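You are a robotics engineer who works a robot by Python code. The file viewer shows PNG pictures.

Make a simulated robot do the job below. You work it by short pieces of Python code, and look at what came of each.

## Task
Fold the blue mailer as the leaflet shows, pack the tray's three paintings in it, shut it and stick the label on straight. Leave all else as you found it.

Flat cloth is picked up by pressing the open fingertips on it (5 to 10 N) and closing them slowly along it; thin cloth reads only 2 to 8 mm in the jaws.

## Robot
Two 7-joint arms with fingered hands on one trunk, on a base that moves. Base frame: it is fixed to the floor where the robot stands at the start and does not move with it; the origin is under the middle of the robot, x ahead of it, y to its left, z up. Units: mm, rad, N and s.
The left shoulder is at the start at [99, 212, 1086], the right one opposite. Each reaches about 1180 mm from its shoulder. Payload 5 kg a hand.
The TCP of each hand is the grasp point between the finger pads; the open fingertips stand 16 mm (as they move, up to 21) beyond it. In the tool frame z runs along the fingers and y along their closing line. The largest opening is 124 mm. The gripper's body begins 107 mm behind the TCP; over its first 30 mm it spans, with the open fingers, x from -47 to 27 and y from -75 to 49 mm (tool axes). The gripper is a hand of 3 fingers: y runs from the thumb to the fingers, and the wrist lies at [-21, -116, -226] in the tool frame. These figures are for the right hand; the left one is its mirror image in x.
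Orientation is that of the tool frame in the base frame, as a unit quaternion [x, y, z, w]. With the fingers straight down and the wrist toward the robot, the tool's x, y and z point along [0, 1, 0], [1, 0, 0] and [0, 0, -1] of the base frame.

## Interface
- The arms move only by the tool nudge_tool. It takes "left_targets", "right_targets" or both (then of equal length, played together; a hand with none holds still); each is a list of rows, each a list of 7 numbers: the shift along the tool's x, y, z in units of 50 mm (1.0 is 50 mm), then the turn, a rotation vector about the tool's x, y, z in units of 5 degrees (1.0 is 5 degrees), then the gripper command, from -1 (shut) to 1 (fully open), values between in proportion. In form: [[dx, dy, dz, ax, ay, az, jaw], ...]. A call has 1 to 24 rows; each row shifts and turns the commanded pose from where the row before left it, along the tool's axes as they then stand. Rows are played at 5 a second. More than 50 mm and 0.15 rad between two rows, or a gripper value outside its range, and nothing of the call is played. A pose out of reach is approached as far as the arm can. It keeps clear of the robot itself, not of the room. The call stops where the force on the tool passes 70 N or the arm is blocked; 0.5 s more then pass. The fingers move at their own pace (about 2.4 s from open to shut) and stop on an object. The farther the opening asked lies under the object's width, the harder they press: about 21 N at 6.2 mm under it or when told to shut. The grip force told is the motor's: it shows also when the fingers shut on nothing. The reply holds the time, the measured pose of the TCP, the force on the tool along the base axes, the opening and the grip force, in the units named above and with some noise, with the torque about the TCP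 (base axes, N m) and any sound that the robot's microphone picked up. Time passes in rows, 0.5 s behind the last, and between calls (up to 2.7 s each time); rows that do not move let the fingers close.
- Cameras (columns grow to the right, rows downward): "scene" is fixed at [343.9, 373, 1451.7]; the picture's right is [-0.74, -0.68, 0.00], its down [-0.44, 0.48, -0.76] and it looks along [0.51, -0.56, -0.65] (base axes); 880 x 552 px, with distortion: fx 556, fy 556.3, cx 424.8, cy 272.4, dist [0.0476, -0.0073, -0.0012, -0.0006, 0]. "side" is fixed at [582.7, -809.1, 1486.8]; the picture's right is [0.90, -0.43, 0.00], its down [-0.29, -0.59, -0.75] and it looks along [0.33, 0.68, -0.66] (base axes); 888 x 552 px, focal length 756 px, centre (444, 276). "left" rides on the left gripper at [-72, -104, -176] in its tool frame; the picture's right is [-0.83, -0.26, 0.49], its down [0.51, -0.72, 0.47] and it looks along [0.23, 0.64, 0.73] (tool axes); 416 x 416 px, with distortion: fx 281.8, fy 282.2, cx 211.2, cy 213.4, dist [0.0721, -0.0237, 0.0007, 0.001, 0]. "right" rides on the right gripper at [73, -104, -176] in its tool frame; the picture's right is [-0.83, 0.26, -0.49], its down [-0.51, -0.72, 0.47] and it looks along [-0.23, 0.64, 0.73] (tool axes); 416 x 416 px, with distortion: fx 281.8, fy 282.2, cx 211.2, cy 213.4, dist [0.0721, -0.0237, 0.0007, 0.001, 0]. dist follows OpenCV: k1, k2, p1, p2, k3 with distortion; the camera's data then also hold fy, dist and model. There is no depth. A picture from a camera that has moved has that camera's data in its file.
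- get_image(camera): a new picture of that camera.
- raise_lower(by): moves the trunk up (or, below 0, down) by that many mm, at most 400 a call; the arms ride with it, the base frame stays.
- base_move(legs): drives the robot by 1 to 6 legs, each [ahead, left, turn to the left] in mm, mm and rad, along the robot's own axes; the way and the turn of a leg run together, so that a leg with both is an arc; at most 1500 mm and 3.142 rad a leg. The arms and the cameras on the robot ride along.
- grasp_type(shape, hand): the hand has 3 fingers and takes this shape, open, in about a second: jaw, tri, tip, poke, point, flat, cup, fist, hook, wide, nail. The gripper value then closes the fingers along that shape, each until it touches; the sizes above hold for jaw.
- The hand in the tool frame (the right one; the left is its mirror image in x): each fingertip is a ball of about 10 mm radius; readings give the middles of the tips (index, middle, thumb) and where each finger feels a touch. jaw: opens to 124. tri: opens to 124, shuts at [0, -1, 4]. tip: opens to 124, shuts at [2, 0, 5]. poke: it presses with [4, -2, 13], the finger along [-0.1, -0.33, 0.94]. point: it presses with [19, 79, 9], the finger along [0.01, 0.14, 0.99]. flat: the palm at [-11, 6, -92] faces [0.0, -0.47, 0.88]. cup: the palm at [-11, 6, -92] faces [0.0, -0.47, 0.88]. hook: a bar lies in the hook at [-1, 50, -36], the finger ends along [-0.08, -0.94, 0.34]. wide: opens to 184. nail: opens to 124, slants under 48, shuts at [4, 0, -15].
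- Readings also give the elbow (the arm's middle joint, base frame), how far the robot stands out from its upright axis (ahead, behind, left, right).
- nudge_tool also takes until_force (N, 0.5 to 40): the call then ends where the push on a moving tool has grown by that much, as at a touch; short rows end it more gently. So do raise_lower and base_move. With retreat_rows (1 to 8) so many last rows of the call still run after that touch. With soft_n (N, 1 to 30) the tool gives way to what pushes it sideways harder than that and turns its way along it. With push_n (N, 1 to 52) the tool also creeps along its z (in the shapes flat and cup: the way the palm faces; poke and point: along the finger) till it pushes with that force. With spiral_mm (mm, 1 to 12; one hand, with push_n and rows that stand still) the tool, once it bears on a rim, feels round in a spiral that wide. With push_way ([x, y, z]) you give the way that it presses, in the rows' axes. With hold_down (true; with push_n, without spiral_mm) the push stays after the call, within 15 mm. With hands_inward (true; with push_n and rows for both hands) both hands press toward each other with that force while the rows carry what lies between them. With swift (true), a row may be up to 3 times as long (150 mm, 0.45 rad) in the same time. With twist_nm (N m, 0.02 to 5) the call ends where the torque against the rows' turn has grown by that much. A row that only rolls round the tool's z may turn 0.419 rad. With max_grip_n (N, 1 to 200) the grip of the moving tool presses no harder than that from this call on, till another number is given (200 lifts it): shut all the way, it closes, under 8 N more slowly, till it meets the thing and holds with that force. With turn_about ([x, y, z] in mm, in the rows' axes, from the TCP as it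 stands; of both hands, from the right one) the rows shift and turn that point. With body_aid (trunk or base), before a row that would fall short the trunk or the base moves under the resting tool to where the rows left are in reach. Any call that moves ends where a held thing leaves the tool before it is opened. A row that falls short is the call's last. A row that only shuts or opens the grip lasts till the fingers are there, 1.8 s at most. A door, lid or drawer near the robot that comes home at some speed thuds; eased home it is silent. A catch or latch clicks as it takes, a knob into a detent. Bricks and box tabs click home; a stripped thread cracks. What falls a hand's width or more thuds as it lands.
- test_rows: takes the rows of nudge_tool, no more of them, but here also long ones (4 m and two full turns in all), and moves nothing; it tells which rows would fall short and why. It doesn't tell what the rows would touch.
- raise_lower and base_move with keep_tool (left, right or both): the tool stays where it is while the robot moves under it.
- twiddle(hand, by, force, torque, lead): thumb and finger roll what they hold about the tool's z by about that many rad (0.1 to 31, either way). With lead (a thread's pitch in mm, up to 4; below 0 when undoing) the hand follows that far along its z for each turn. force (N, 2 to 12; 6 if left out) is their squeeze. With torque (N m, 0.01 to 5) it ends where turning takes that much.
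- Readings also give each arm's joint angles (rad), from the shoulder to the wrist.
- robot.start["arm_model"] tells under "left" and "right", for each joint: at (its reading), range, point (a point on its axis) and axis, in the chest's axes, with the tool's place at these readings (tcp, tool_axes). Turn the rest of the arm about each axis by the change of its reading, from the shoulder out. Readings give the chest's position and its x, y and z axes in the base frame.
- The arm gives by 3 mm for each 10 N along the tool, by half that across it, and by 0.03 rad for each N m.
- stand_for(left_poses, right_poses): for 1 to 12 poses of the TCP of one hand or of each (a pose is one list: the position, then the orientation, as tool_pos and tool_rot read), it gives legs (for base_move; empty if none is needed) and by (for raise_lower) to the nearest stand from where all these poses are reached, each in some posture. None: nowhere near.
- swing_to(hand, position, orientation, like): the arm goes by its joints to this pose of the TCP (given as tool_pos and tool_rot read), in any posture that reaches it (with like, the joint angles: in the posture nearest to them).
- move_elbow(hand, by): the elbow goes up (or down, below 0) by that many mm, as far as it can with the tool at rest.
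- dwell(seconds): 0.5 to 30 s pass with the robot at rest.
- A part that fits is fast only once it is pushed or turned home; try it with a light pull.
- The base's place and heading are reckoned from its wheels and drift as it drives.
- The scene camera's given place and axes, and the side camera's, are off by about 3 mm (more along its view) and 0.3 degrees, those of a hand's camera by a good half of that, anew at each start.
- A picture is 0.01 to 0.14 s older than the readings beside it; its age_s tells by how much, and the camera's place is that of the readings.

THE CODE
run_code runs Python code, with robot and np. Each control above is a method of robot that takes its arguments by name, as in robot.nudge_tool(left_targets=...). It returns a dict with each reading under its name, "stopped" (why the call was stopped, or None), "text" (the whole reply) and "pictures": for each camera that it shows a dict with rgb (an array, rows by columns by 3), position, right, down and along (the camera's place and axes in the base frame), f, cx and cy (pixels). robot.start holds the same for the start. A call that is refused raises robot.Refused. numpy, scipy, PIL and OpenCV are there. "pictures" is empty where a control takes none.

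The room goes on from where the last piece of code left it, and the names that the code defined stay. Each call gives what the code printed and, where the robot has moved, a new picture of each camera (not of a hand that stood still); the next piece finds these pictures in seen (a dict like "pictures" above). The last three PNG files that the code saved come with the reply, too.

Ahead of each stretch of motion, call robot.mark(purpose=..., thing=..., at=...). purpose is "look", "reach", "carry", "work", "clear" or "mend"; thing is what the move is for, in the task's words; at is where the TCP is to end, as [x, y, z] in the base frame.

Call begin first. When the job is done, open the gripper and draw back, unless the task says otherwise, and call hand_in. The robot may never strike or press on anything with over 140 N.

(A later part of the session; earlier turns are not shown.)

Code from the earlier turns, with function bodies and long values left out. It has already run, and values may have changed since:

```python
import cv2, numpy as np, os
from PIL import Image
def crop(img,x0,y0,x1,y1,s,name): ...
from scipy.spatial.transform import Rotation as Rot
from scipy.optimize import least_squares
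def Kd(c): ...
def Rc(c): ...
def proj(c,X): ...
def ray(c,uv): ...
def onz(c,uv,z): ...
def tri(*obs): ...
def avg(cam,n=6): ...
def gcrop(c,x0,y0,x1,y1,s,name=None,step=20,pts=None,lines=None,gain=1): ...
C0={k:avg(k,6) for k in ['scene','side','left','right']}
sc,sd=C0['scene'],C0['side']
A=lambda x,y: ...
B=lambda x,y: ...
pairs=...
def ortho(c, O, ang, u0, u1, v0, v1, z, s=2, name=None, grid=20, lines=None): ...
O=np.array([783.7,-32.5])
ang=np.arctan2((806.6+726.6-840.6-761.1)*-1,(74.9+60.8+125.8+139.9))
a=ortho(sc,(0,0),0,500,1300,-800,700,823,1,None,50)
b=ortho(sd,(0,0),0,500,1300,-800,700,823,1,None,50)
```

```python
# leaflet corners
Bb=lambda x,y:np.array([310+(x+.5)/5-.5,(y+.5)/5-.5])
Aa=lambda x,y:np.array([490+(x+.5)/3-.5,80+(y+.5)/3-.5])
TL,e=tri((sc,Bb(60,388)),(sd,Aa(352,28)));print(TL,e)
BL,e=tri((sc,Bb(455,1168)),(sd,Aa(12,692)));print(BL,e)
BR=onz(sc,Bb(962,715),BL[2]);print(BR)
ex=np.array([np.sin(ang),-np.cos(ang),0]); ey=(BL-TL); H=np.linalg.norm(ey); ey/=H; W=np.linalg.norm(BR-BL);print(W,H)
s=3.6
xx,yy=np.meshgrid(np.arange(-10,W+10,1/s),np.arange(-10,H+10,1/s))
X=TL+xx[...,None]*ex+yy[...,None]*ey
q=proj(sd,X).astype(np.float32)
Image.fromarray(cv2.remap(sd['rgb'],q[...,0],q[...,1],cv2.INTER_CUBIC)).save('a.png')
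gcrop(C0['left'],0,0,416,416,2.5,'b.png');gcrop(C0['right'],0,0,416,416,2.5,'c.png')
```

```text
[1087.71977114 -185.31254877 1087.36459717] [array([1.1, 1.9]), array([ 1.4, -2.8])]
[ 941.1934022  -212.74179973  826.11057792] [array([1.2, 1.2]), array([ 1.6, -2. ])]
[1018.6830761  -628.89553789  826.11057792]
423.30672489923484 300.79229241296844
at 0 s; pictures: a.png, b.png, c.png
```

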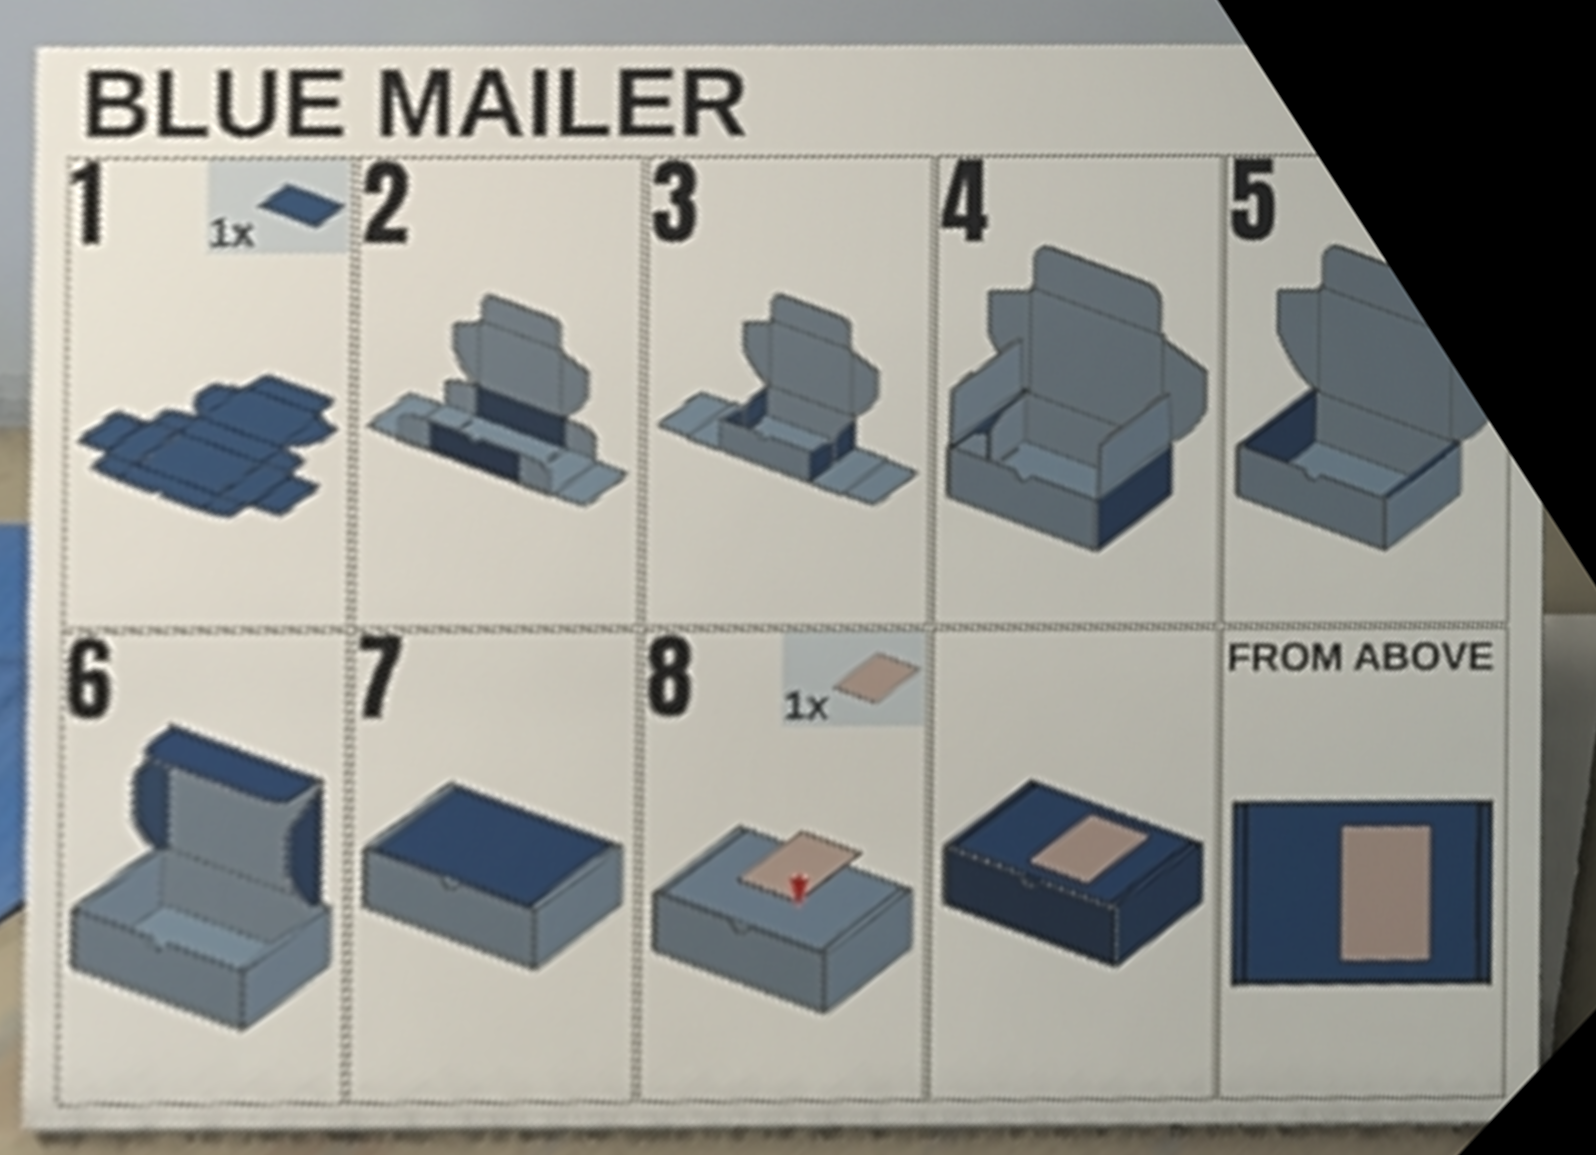

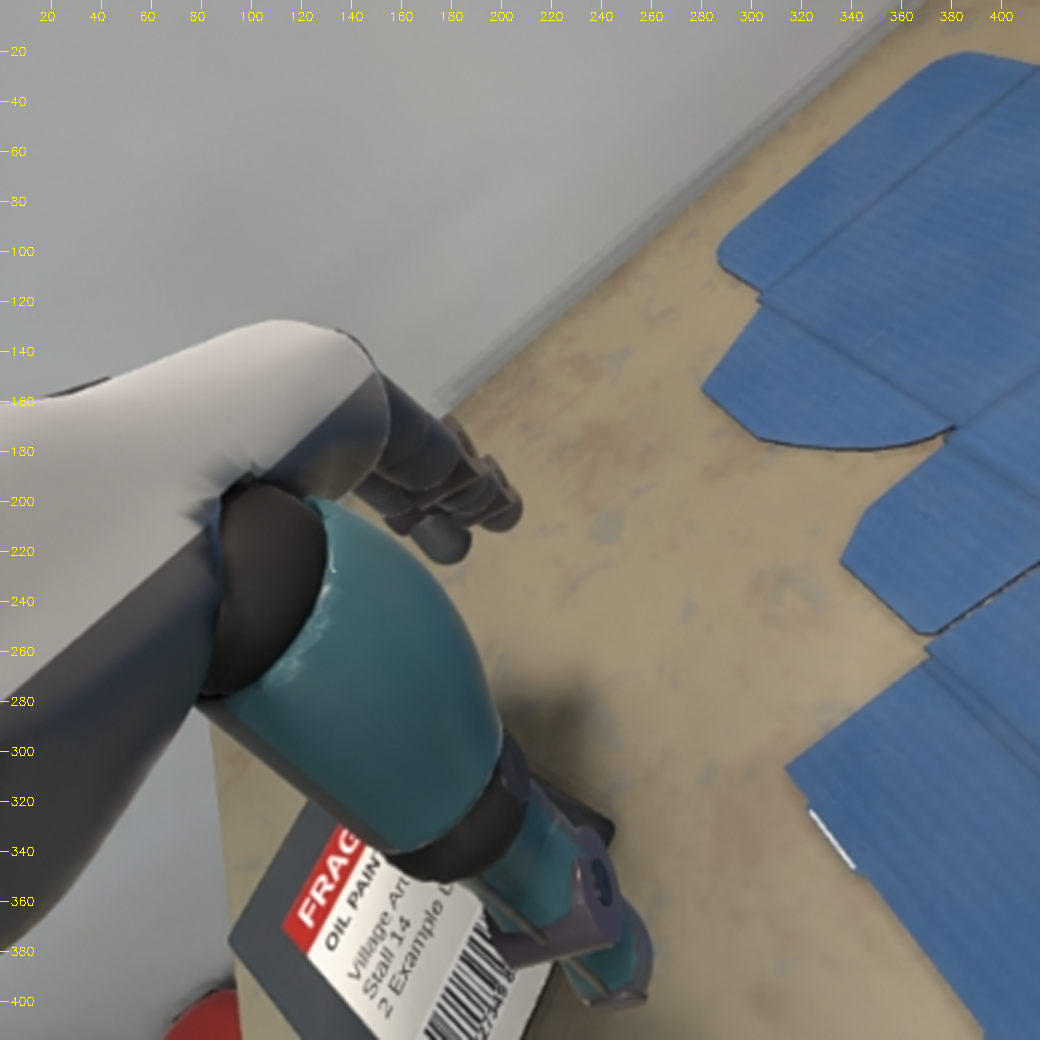

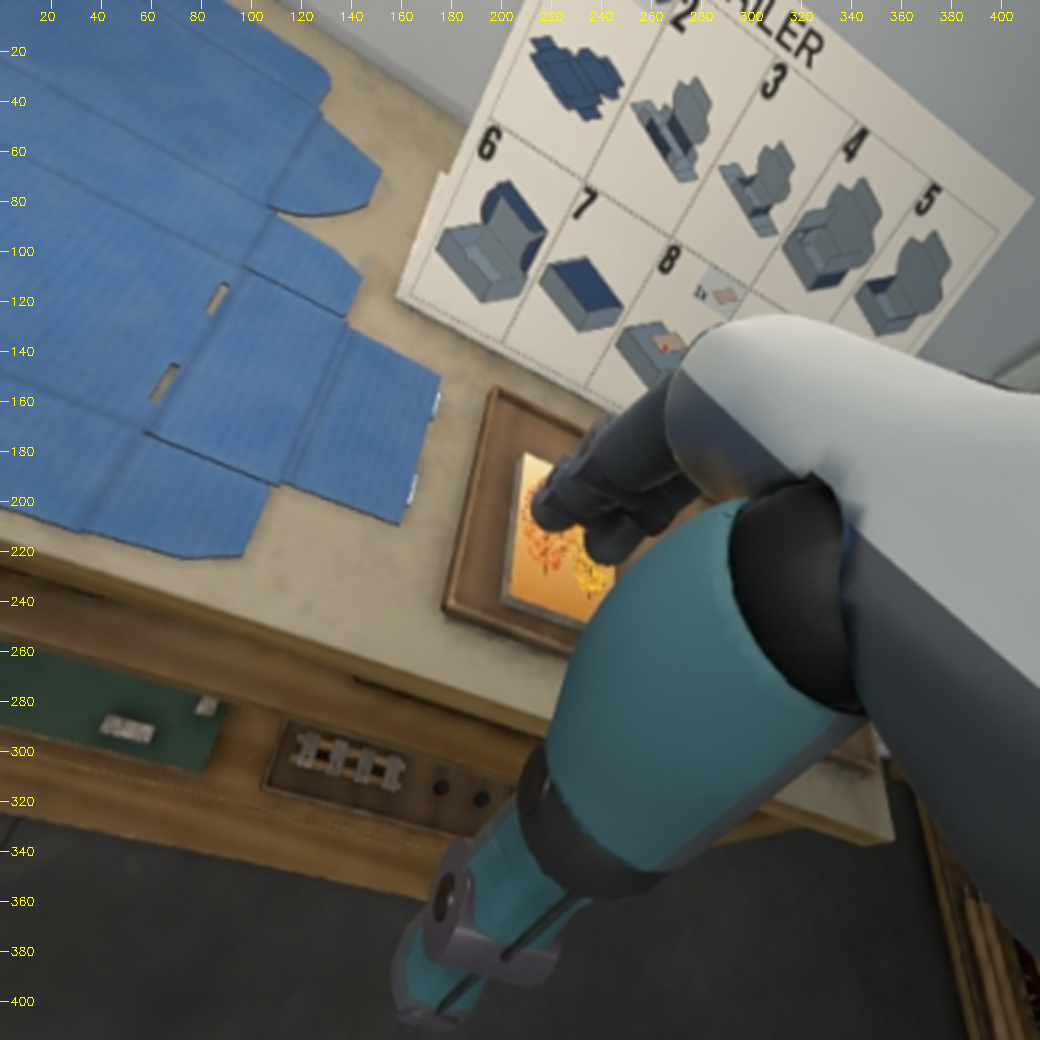

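```python
S=robot.start
def pose(r,h): return np.array(r[h+'_tool_pos'],float),Rot.from_quat(r[h+'_tool_rot']).as_matrix()
p,R=pose(S,'right')
tips=[p+R@np.array(t) for t in S['right_fingertips']]
gcrop(sd,0,130,340,420,4.4,'a.png',pts=tips+[p+R@np.array([-21,-116,-226]),p+R@np.array([-11,6,-92]),p+R@np.array([73,-104,-176])],gain=1.7)
gcrop(sc,560,0,880,230,4.8,'b.png',pts=tips+[p+R@np.array([-21,-116,-226]),p+R@np.array([-11,6,-92]),p+R@np.array([73,-104,-176])],gain=1.5)
a=gcrop(sd,275,320,325,370,12,None,step=10,pts=tips,gain=2.2)
pl,Rl=pose(S,'left'); tl=[pl+Rl@np.array(t) for t in S['left_fingertips']]
b=gcrop(sd,295,30,345,80,12,None,step=10,pts=tl,gain=2)
c=gcrop(C0['right'],145,366,195,416,12,None,step=10,pts=tips,gain=2.2)
d=gcrop(C0['left'],218,360,268,410,12,None,step=10,pts=tl,gain=2)
Image.fromarray(np.vstack([np.hstack([a,b]),np.hstack([c,d])])).save('c.png')
```

```text
at 0 s; pictures: a.png, b.png, c.png
```

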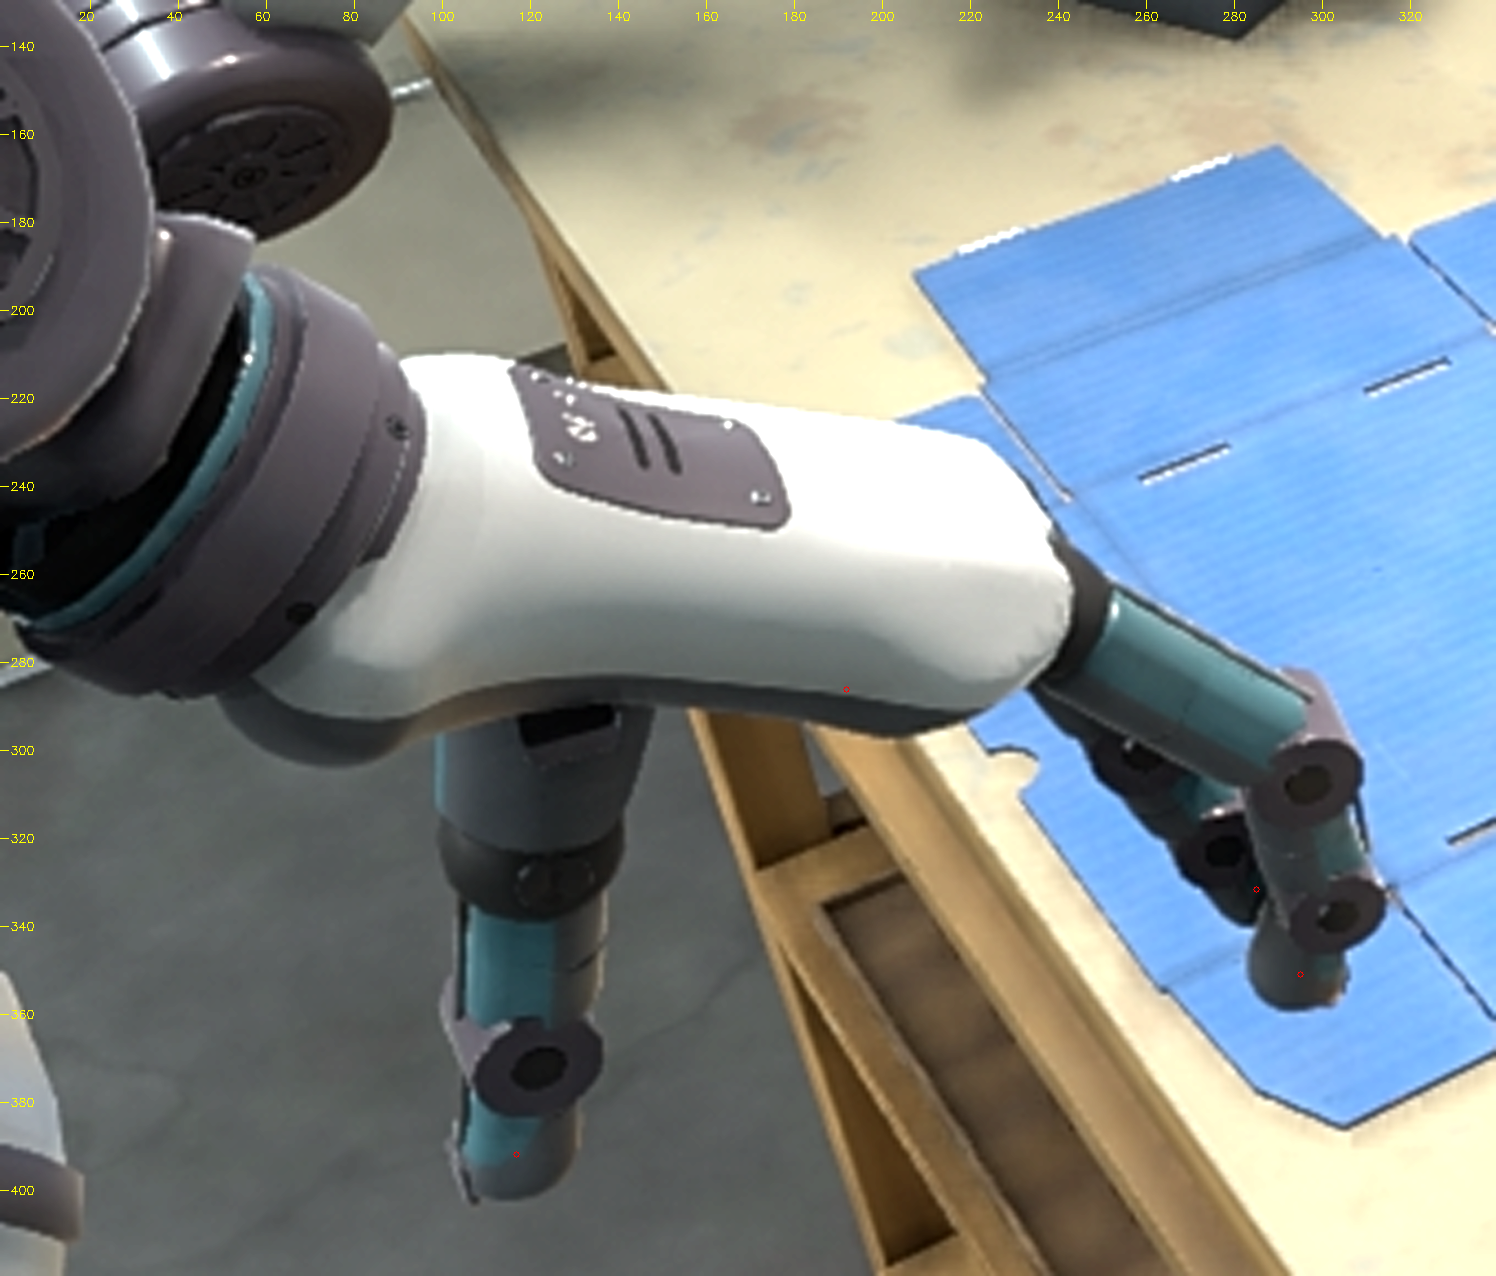

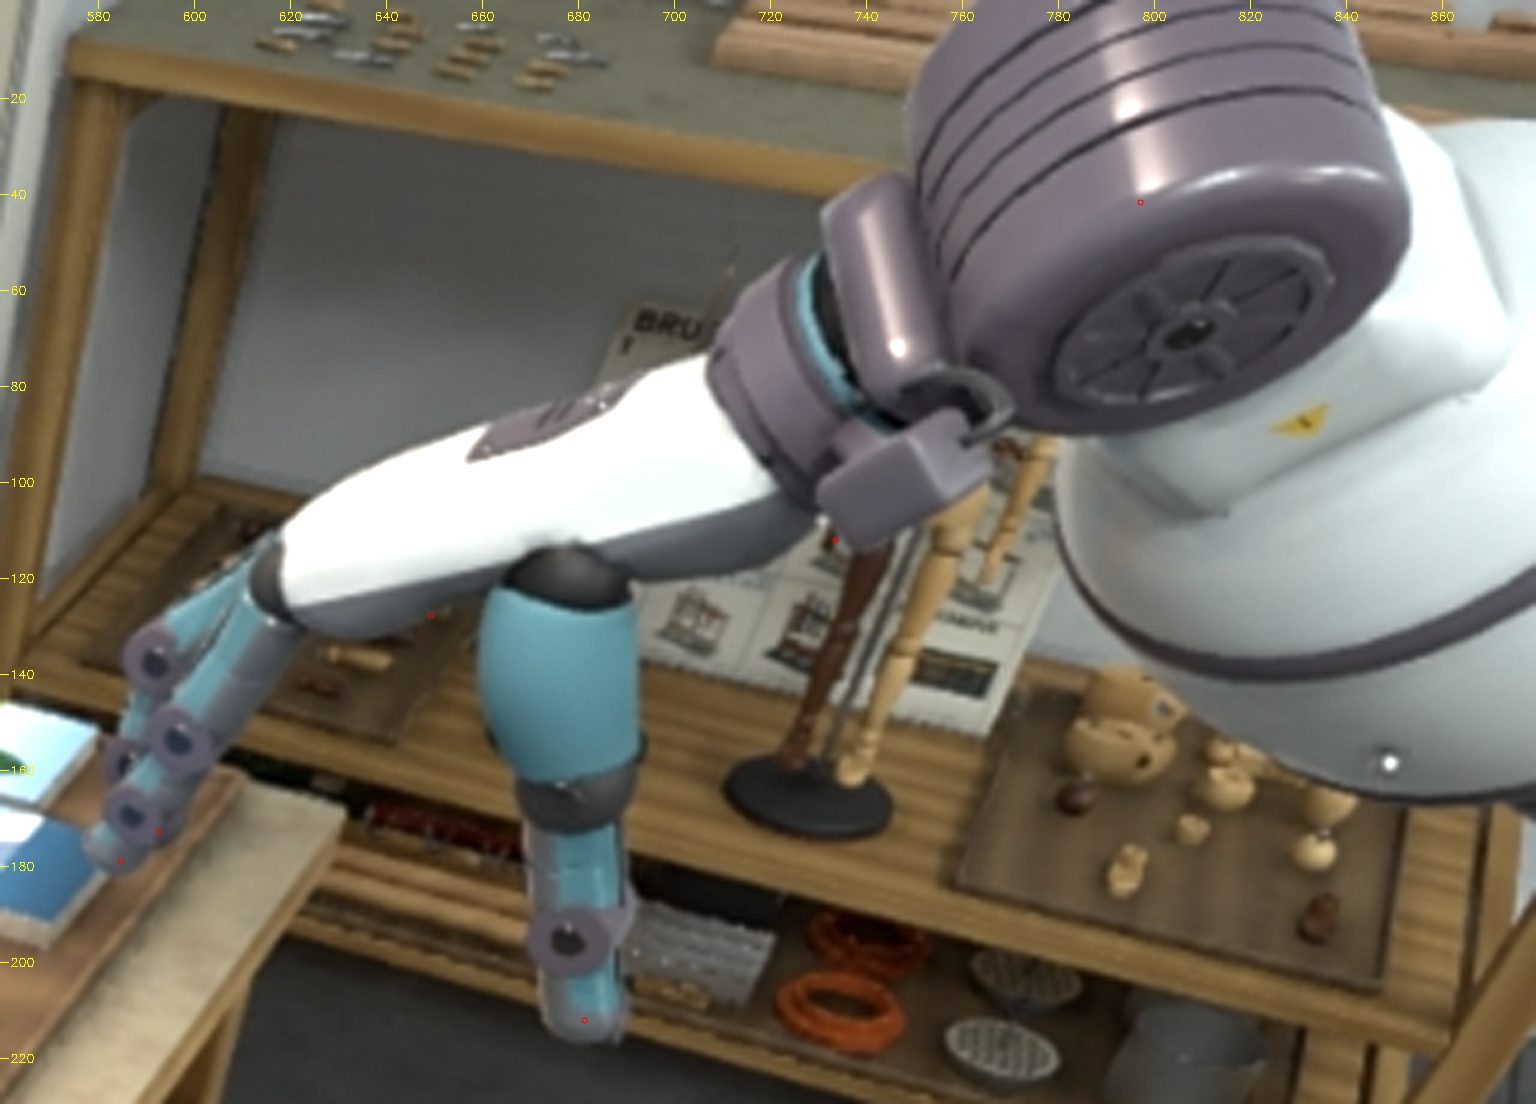

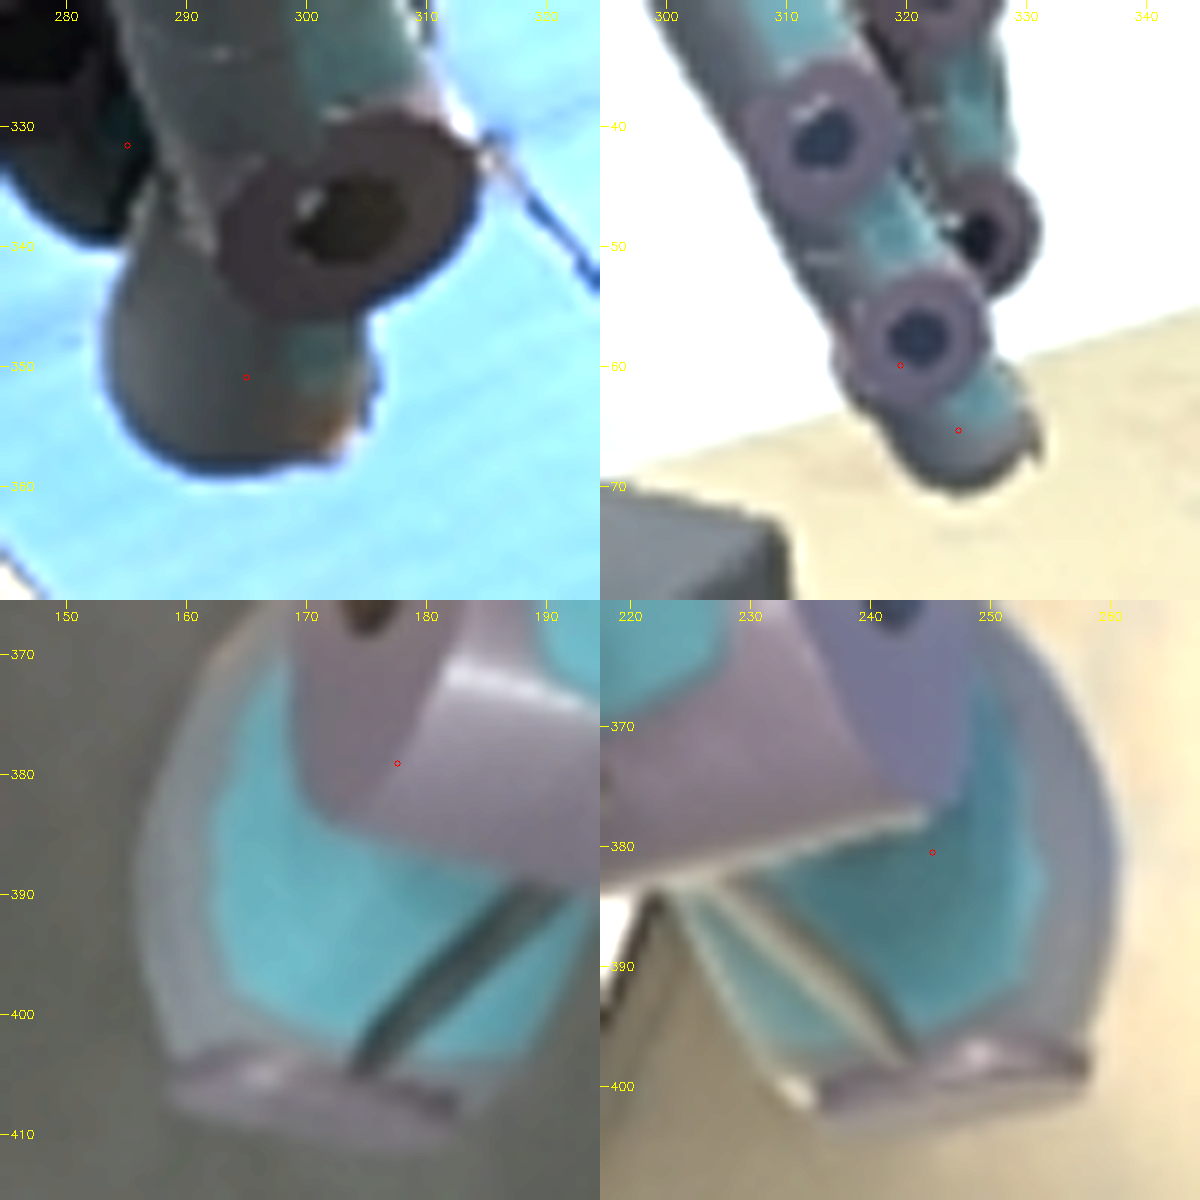

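```python
from scipy.ndimage import map_coordinates, gaussian_filter
D=dict(a=76.3,b=108.,hf=70.5,hb=71.5,bw=105.,ear=73.,ho=72.,sp=6.,hi=70.,L=149.,lw=96.,df=63.,tk=64.,tw=92.)
def Tr(R=np.eye(3),p=(0,0,0)):
    T=np.eye(4);T[:3,:3]=R;T[:3,3]=p;return T
def rv(ax,deg): return Rot.from_rotvec(np.radians(deg)*np.array(ax,float)/np.linalg.norm(ax)).as_matrix()
def hinge(pt,ax,deg):
    R=rv(ax,deg);pt=np.array(pt,float);return Tr(R,pt-R@pt)
def app(T,X): return np.asarray(X,float)@T[:3,:3].T+T[:3,3]
def panels(D,q={}):
    g=lambda k:q.get(k,0.)
    a,b,hf,hb,bw,ear,ho,sp,hi,L,lw,df,tk,tw=[D[k] for k in 'a b hf hb bw ear ho sp hi L lw df tk tw'.split()]
    out={}
    def add(n,T,P): out[n]=(T,np.array([(u,v,0.) for u,v in P]))
    I=np.eye(4); add('floor',I,[(-a,-b),(a,-b),(a,b),(-a,b)])
    Tf=hinge((-a,0,0),(0,1,0),g('F')); t=-a-hf
    add('F',Tf,[(-a,-bw),(-a,bw),(t,bw),(t,11),(t+8,8),(t+11,0),(t+8,-8),(t,-11),(t,-bw)])
    Tb=hinge((a,0,0),(0,-1,0),g('B')); add('B',Tb,[(a,-bw),(a+hb,-bw),(a+hb,bw),(a,bw)])
    l0=a+hb; Tl=Tb@hinge((l0,0,0),(0,-1,0),g('lid')); add('lid',Tl,[(l0,-lw),(l0+L,-lw),(l0+L,lw),(l0,lw)])
    l1=l0+L; Tt=Tl@hinge((l1,0,0),(0,-1,0),g('tuck'))
    add('tuck',Tt,[(l1,-tw-1),(l1+tk-18,-tw+1),(l1+tk-5,-tw+6),(l1+tk,-tw+19),(l1+tk,tw-19),(l1+tk-5,tw-6),(l1+tk-18,tw-1),(l1,tw+1)])
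    for s,n in((1,'L'),(-1,'R')):
        add('eF'+n,Tf@hinge((0,s*bw,0),(s,0,0),g('eF'+n)),[(-a-2.5,s*bw),(-a-2.5,s*(bw+ear-4)),(-a-6,s*(bw+ear)),(-a-52,s*(bw+ear)),(-a-64.5,s*(bw+49)),(-a-68,s*bw)])
        add('eB'+n,Tb@hinge((0,s*bw,0),(s,0,0),g('eB'+n)),[(a+2.5,s*bw),(a+2.5,s*(bw+ear-4)),(a+6,s*(bw+ear)),(a+52,s*(bw+ear)),(a+64.5,s*(bw+49)),(a+68,s*bw)])
        To=hinge((0,s*b,0),(s,0,0),g('o'+n)); add('o'+n,To,[(-a,s*b),(-a,s*(b+ho)),(a,s*(b+ho)),(a,s*b)])
        s1=q.get('s'+n,g('i'+n)/2)
        Ts=To@hinge((0,s*(b+ho),0),(s,0,0),s1); add('s'+n,Ts,[(-a+3,s*(b+ho)),(-a+3,s*(b+ho+sp)),(a-3,s*(b+ho+sp)),(a-3,s*(b+ho))])
        e=b+ho+sp; add('i'+n,Ts@hinge((0,s*e,0),(s,0,0),g('i'+n)-s1),[(-a+3,s*e),(-a+5.5,s*(e+hi)),(a-5.5,s*(e+hi)),(a-3,s*e)])
        add('d'+n,Tl@hinge((0,s*lw,0),(s,0,0),g('d'+n)),[(l0+2,s*lw),(l0+5,s*(lw+12)),(l0+13,s*(lw+24)),(l0+29,s*(lw+39)),(l0+48,s*(lw+53)),(l0+66,s*(lw+df)),(l0+121,s*(lw+df)),(l1-7,s*lw)])
    return out
def boxT(x,y,deg,z): return Tr(rv((0,0,1),deg),(x,y,z))
def boxlines(TB,q={},only=None):
    return [app(TB@T,np.vstack([P,P[:1]])) for n,(T,P) in panels(D,q).items() if only is None or n in only]
def cam_adj(c,d,tool=None):
    c=dict(c); R=Rc(c); dR=Rot.from_rotvec(d[3:]).as_matrix()
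    c['position']=np.array(c['position'])+np.array(d[:3])@R
    R2=dR@R; c['right'],c['down'],c['along']=R2; return c
# straight outline segments (2D, outward normal to the left of the direction given by sign)
def segs(D):
    a,b,hf,hb,bw,ear,ho,sp,hi,L,lw,df,tk,tw=[D[k] for k in 'a b hf hb bw ear ho sp hi L lw df tk tw'.split()]
    S=[];l0=a+hb;l1=l0+L;e=b+ho+sp
    S.append(((l1+tk,-65),(l1+tk,65),(1,0),'e'))
    for s in(1,-1):
        S+=[((-a-hf,s*18),(-a-hf,s*98),(-1,0),'e'),((-a-10,s*(bw+ear)),(-a-48,s*(bw+ear)),(0,s),'e'),((a+10,s*(bw+ear)),(a+48,s*(bw+ear)),(0,s),'e'),
            ((-18,s*(e+hi)),(18,s*(e+hi)),(0,s),'e'),((-D['ia'],s*(e+8)),(-D['ia']+D['ib'],s*(e+hi-8)),(-1,0),'e'),((D['ia'],s*(e+8)),(D['ia']-D['ib'],s*(e+hi-8)),(1,0),'e'),
            ((l0+72,s*(lw+df)),(l0+115,s*(lw+df)),(0,s),'e'),((l1+8,s*tw),(l1+40,s*tw),(0,s),'e'),
            ((-a-8,s*bw),(-a-60,s*bw),(0,s),'c'),((a+8,s*bw),(a+60,s*bw),(0,s),'c'),((l0+12,s*lw),(l1-15,s*lw),(0,s),'c'),((-18,s*b),(18,s*b),(0,s),'c')]
    for u in(-a,a,l0,l1): S.append(((u,-85),(u,85),(1,0),'c'))
    return S
D.update(ia=73.,ib=2.)
def samples(D):
    P=[];N=[];K=[]
    D0_=Dinit
    for (p0,p1,n,k),(r0,r1,_,_) in zip(segs(D),segs(D0_)):
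        m=max(3,int(np.linalg.norm(np.subtract(r1,r0))/8))
        for t in np.linspace(0,1,m): P.append([*(np.array(p0)*(1-t)+np.array(p1)*t),0]);N.append([*n,0]);K.append(k)
    return np.array(P),np.array(N,float),np.array(K)
Dinit=dict(D)
names=['scene','side','left','right']; dk=['a','b','hf','hb','bw','ear','hi','L','lw','df','tk','tw','ia','ib']
def unpack(x):
    TB=boxT(*x[:4]); D2=dict(Dinit); D2.update(dict(zip(dk,x[4:4+len(dk)])))
    cs={n:cam_adj(C0[n],x[4+len(dk)+6*i:10+len(dk)+6*i]) for i,n in enumerate(names)}
    return TB,D2,cs
x=np.r_[783.7,-32.5,9.7,825,[Dinit[k] for k in dk],np.zeros(24)]
def measure(x,rng):
    TB,D2,cs=unpack(x);P,N,K=samples(D2);obs=[]
    for n in names:
        c=cs[n];im=c['rgb'].astype(float);blue=im[...,2]-im[...,0];lum=im[...,2]
        for i,(p,nn,k) in enumerate(zip(P,N,K)):
            ts=np.arange(-rng,rng+.01,.25);tan=np.cross(nn,[0,0,1])
            X=app(TB,p+ts[:,None,None]*nn+np.arange(-3,3.1,1.5)[None,:,None]*tan);uv=proj(c,X)
            if uv[...,0].min()<2 or uv[...,1].min()<2 or uv[...,0].max()>im.shape[1]-3 or uv[...,1].max()>im.shape[0]-3: continue
            bl=map_coordinates(blue,[uv[...,1],uv[...,0]],order=1).mean(1);lu=map_coordinates(lum,[uv[...,1],uv[...,0]],order=1).mean(1)
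            if k=='e':
                if bl[0]<50 or bl[-1]>-10: continue
                faces=np.dot(TB[:3,:3]@nn,c['position']-app(TB,p))>0
                th=bl[:6].mean()/2 if faces else (bl[:6].mean()+bl[-6:].mean())/2
                j=np.argmax(bl<th); t=ts[j-1]+.25*(bl[j-1]-th)/(bl[j-1]-bl[j])
            else:
                if bl.min()<45: continue
                g=gaussian_filter(lu,3);j=np.argmin(g)
                if j<3 or j>len(ts)-4 or min(g[0],g[-1])-g[j]<3: continue
                w=np.clip((min(g[0],g[-1])+g[j])/2-g,0,None);t=(w*ts).sum()/w.sum()
            u0=proj(c,app(TB,p+t*nn));tt=proj(c,app(TB,p+t*nn+tan))-u0;tt/=np.linalg.norm(tt)
            obs.append((n,i,u0,np.array([-tt[1],tt[0]])))
    return obs
pR,RR=pose(S,'right');pL,RL=pose(S,'left')
extra=[('side',pR+RR@[0,-72,2],(117.3,390.3)),('side',pR+RR@[-16,72,5],(293.8,349)),('side',pL+RL@[-9,71,4],(324.2,64.3)),('scene',pR+RR@[0,-72,2],(680.6,208.5)),('scene',pR+RR@[9,71,4],(582.7,176.3))]
def res(x,obs):
    TB,D2,cs=unpack(x);P,N,K=samples(D2);U={n:proj(cs[n],app(TB,P)) for n in names}
    r=[np.dot(U[n][i]-u,m)/.5 for n,i,u,m in obs]
    for n,X,uv in extra: r+=list((proj(cs[n],X)-uv)/1.2)
    for i,n in enumerate(names):
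        d=x[4+len(dk)+6*i:10+len(dk)+6*i];f=1 if i<2 else .55
        r+=list(d[:3]/(np.array([2.5,2.5,4])*f))+list(d[3:]/(np.radians(.25)*f))
    return np.array(r)
for rng in(9,6,5):
    obs=measure(x,rng);so=least_squares(res,x,args=(obs,),loss='soft_l1',x_scale='jac');x=so.x
    print(len(obs),{n:sum(o[0]==n for o in obs) for n in names},np.median(np.abs(so.fun)),x[:4].round(2))
TB0,D,cs=unpack(x);print({k:round(v,1) for k,v in D.items()})
CADJ={n:x[4+len(dk)+6*i:10+len(dk)+6*i].copy() for i,n in enumerate(names)}
for n in names:print(n,CADJ[n][:3].round(1),np.degrees(CADJ[n][3:]).round(2))
print(so.fun[len(obs):len(obs)+10].round(1))
gcrop(cs['scene'],180,210,540,490,4,'a.png',lines=boxlines(TB0));gcrop(cs['side'],190,135,570,420,4,'b.png',lines=boxlines(TB0))
```

```text
616 {'scene': 221, 'side': 194, 'left': 77, 'right': 124} 0.2152699868924585 [783.59 -31.56   9.85 821.77]
622 {'scene': 221, 'side': 198, 'left': 82, 'right': 121} 0.19547180093341074 [783.59 -31.51   9.86 821.75]
617 {'scene': 221, 'side': 198, 'left': 83, 'right': 115} 0.18643164220831487 [783.62 -31.54   9.86 821.74]
{'a': np.float64(76.7), 'b': np.float64(108.5), 'hf': np.float64(70.7), 'hb': np.float64(70.8), 'bw': np.float64(105.3), 'ear': np.float64(72.2), 'ho': 72.0, 'sp': 6.0, 'hi': np.float64(69.3), 'L': np.float64(149.9), 'lw': np.float64(97.1), 'df': np.float64(61.7), 'tk': np.float64(65.4), 'tw': np.float64(92.2), 'ia': np.float64(73.2), 'ib': np.float64(2.3)}
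scene [0.1 3.7 1.2] [ 0.03 -0.09  0.11]
side [-0.9  1.  -3.2] [-0.03 -0.17  0.19]
left [ 0.3  0.6 -1.9] [ 0.01 -0.04  0.07]
right [ 0.3 -0.3  4.2] [ 0.04  0.05 -0.07]
[-0.  -0.5  0.5  0.4 -0.6  0.9 -0.1  0.5  1.2 -0.1]
at 0 s; pictures: a.png, b.png
```

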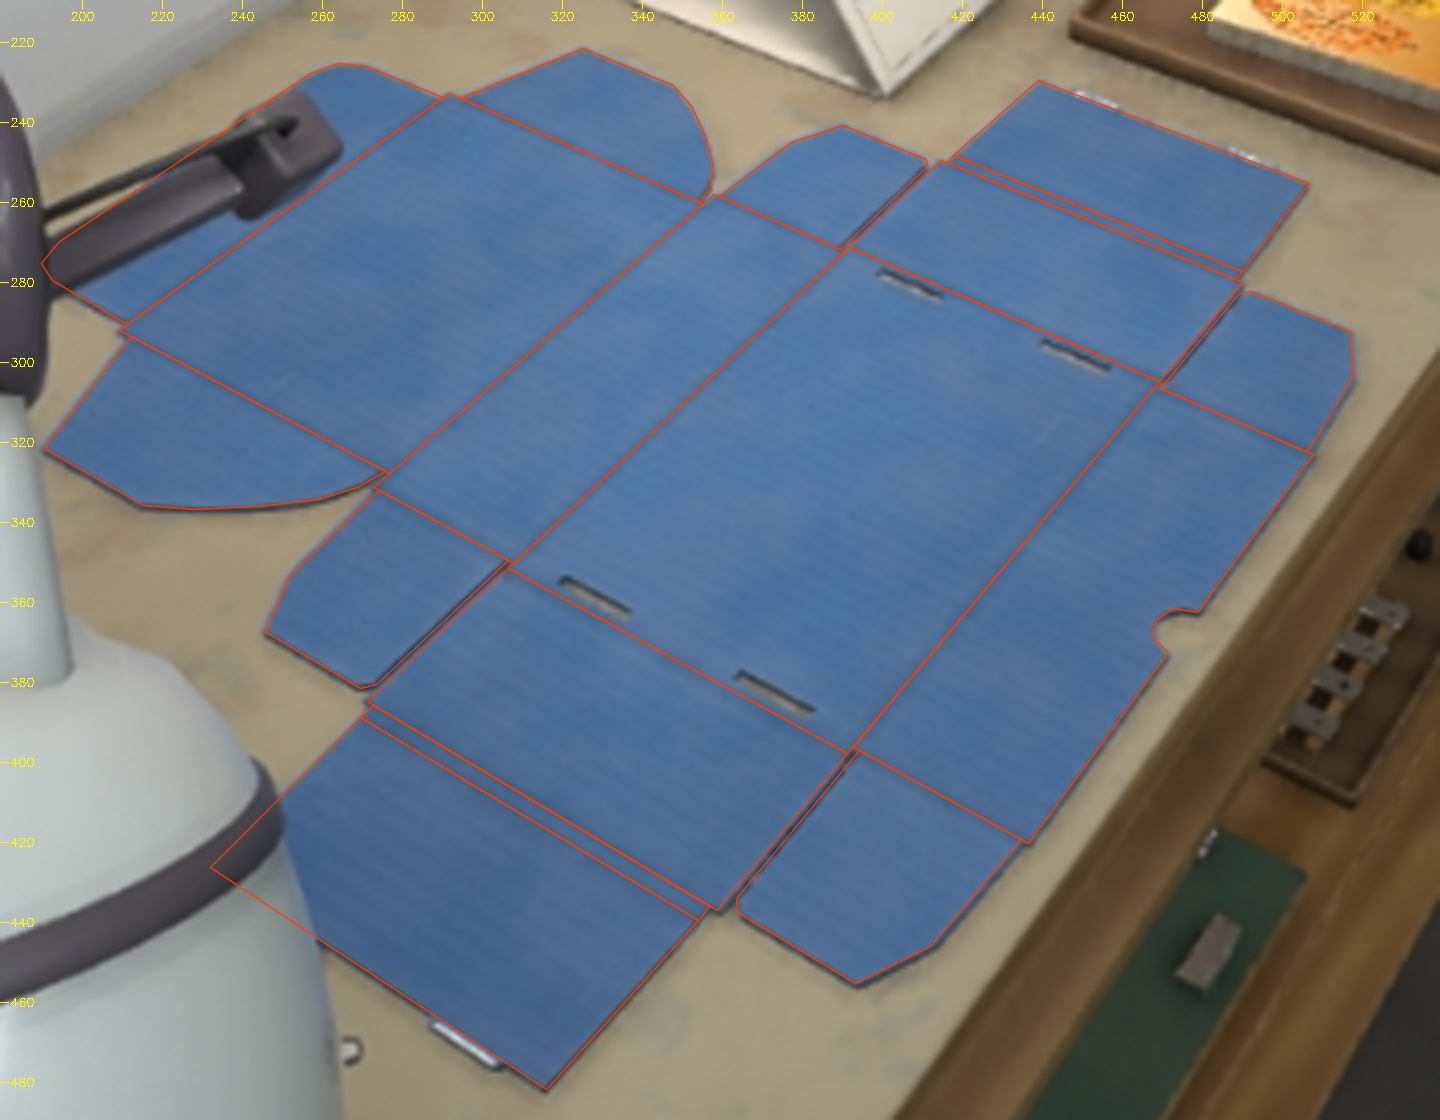

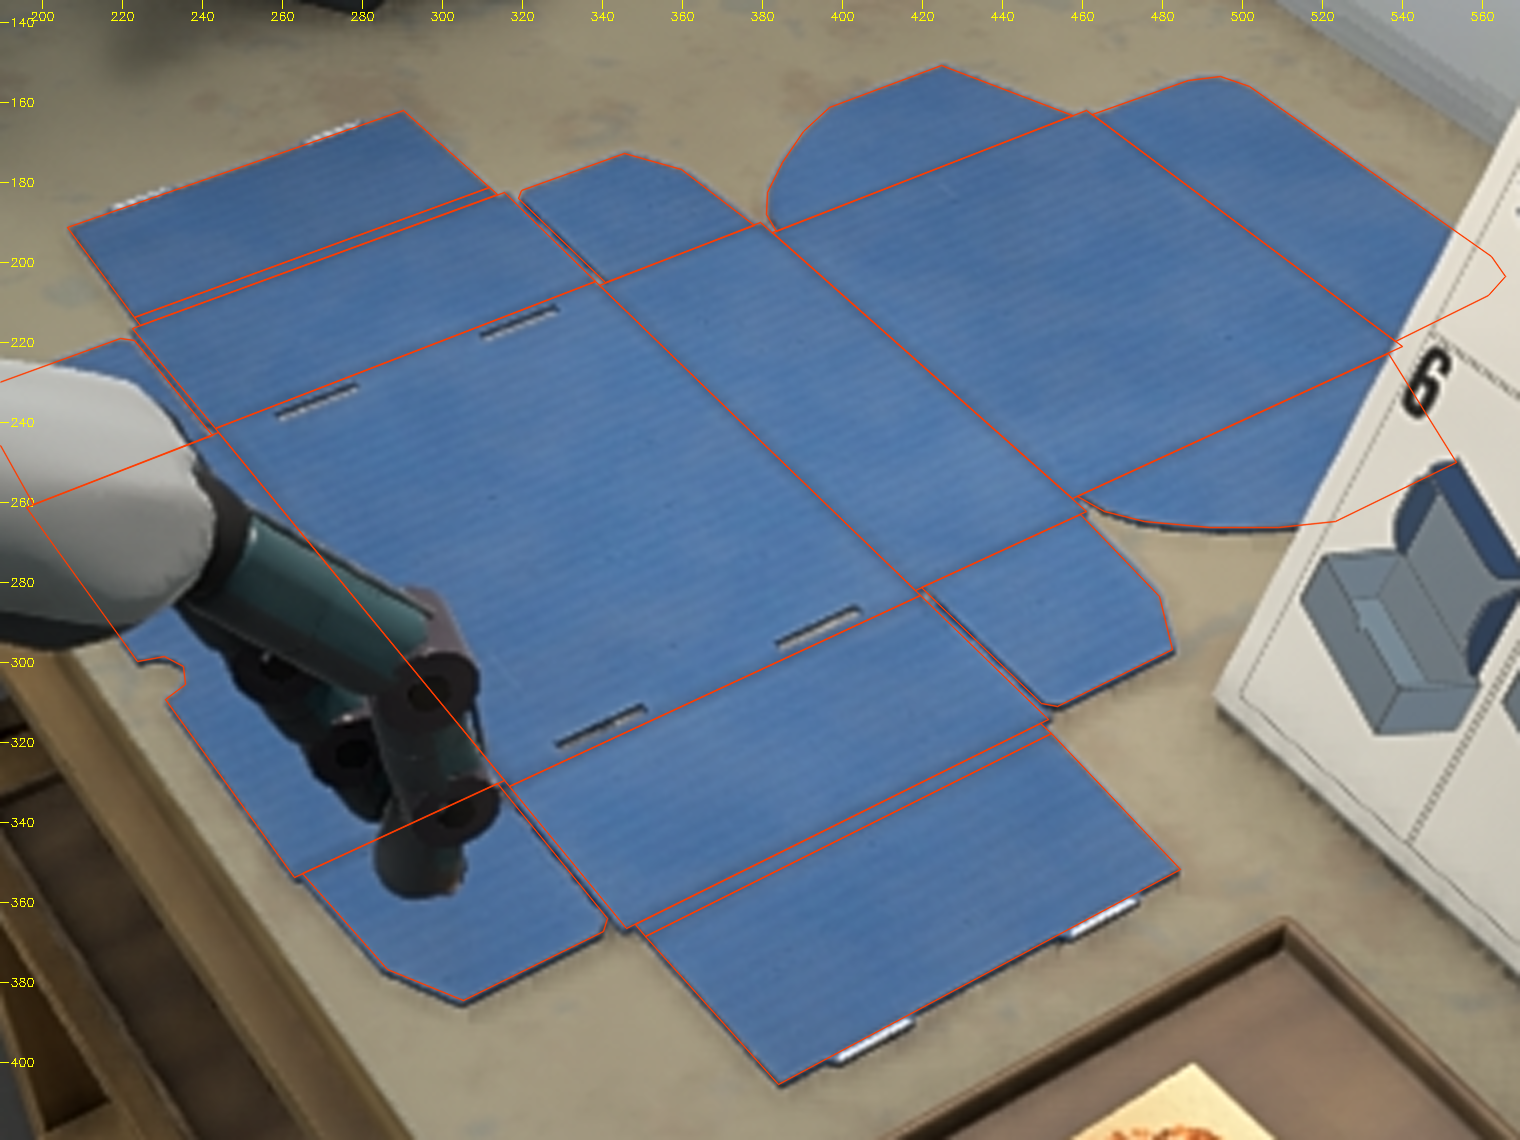

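```python
sc,sd=cs['scene'],cs['side']
def onplane(c,uv,p0,n):
    v=ray(c,uv);return c['position']+v*np.dot(p0-c['position'],n)/np.dot(v,n)
Z=lambda x0,y0,s:(lambda x,y:np.array([x0+(x+.5)/s-.5,y0+(y+.5)/s-.5]))
a_=Z(0,130,4.4);b_=Z(560,0,4.8)
def tl_(c,uv,xt): return (RR.T@(onplane(c,uv,pR+RR[:,0]*xt,RR[:,0])-pR)).round(0)
print('mid PIP',tl_(sd,a_(1307,783),-28),'DIP',tl_(sd,a_(1337,914),-27),'MCP',tl_(sd,a_(1075,610),-18),'thIP',tl_(sd,a_(540,1067),-12),'thMCP',tl_(sd,a_(535,830),0))
print('idx PIP',tl_(sc,b_(178,740),22),'DIP',tl_(sc,b_(132,817),20),'MCP',tl_(sc,b_(283,585),12),'mPIP',tl_(sc,b_(155,663),-6),'mDIP',tl_(sc,b_(122,765),-6),'thIP',tl_(sc,b_(568,942),12),'thMCP',tl_(sc,b_(578,780),0),'thbase',tl_(sc,b_(565,590),0))
for nm,pt in dict(backmid=(600,400),backfront=(300,520),flange=(720,330),flangelow=(820,510),palmlow=(330,635),palmlow2=(750,560),wristTop=(910,100),wristLow=(1050,430)).items(): print(nm,tl_(sc,b_(*pt),-8))
gcrop(sc,440,120,640,260,7,'a.png',step=10);gcrop(sd,350,350,700,552,4,'b.png',step=20)
gcrop(sd,200,50,330,145,10,'c.png',step=10,gain=1.6)
```

```text
mid PIP [-28.  78. -53.] DIP [-27.  79. -17.] MCP [-18.  45. -99.] thIP [-12. -62. -27.] thMCP [ -0. -50. -70.]
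idx PIP [ 22.  54. -45.] DIP [ 20.  64. -14.] MCP [ 12.  39. -95.] mPIP [ -6.  79. -50.] mDIP [ -6.  82. -14.] thIP [ 12. -66. -22.] thMCP [ -0. -51. -62.] thbase [  -0.  -32. -111.]
backmid [  -8.  -22. -157.]
backfront [  -8.   47. -104.]
flange [  -8.  -45. -181.]
flangelow [  -8.  -82. -145.]
palmlow [ -8.  30. -75.]
palmlow2 [  -8.  -70. -129.]
wristTop [  -8.  -67. -238.]
wristLow [  -8. -122. -176.]
at 0 s; pictures: a.png, b.png, c.png
```

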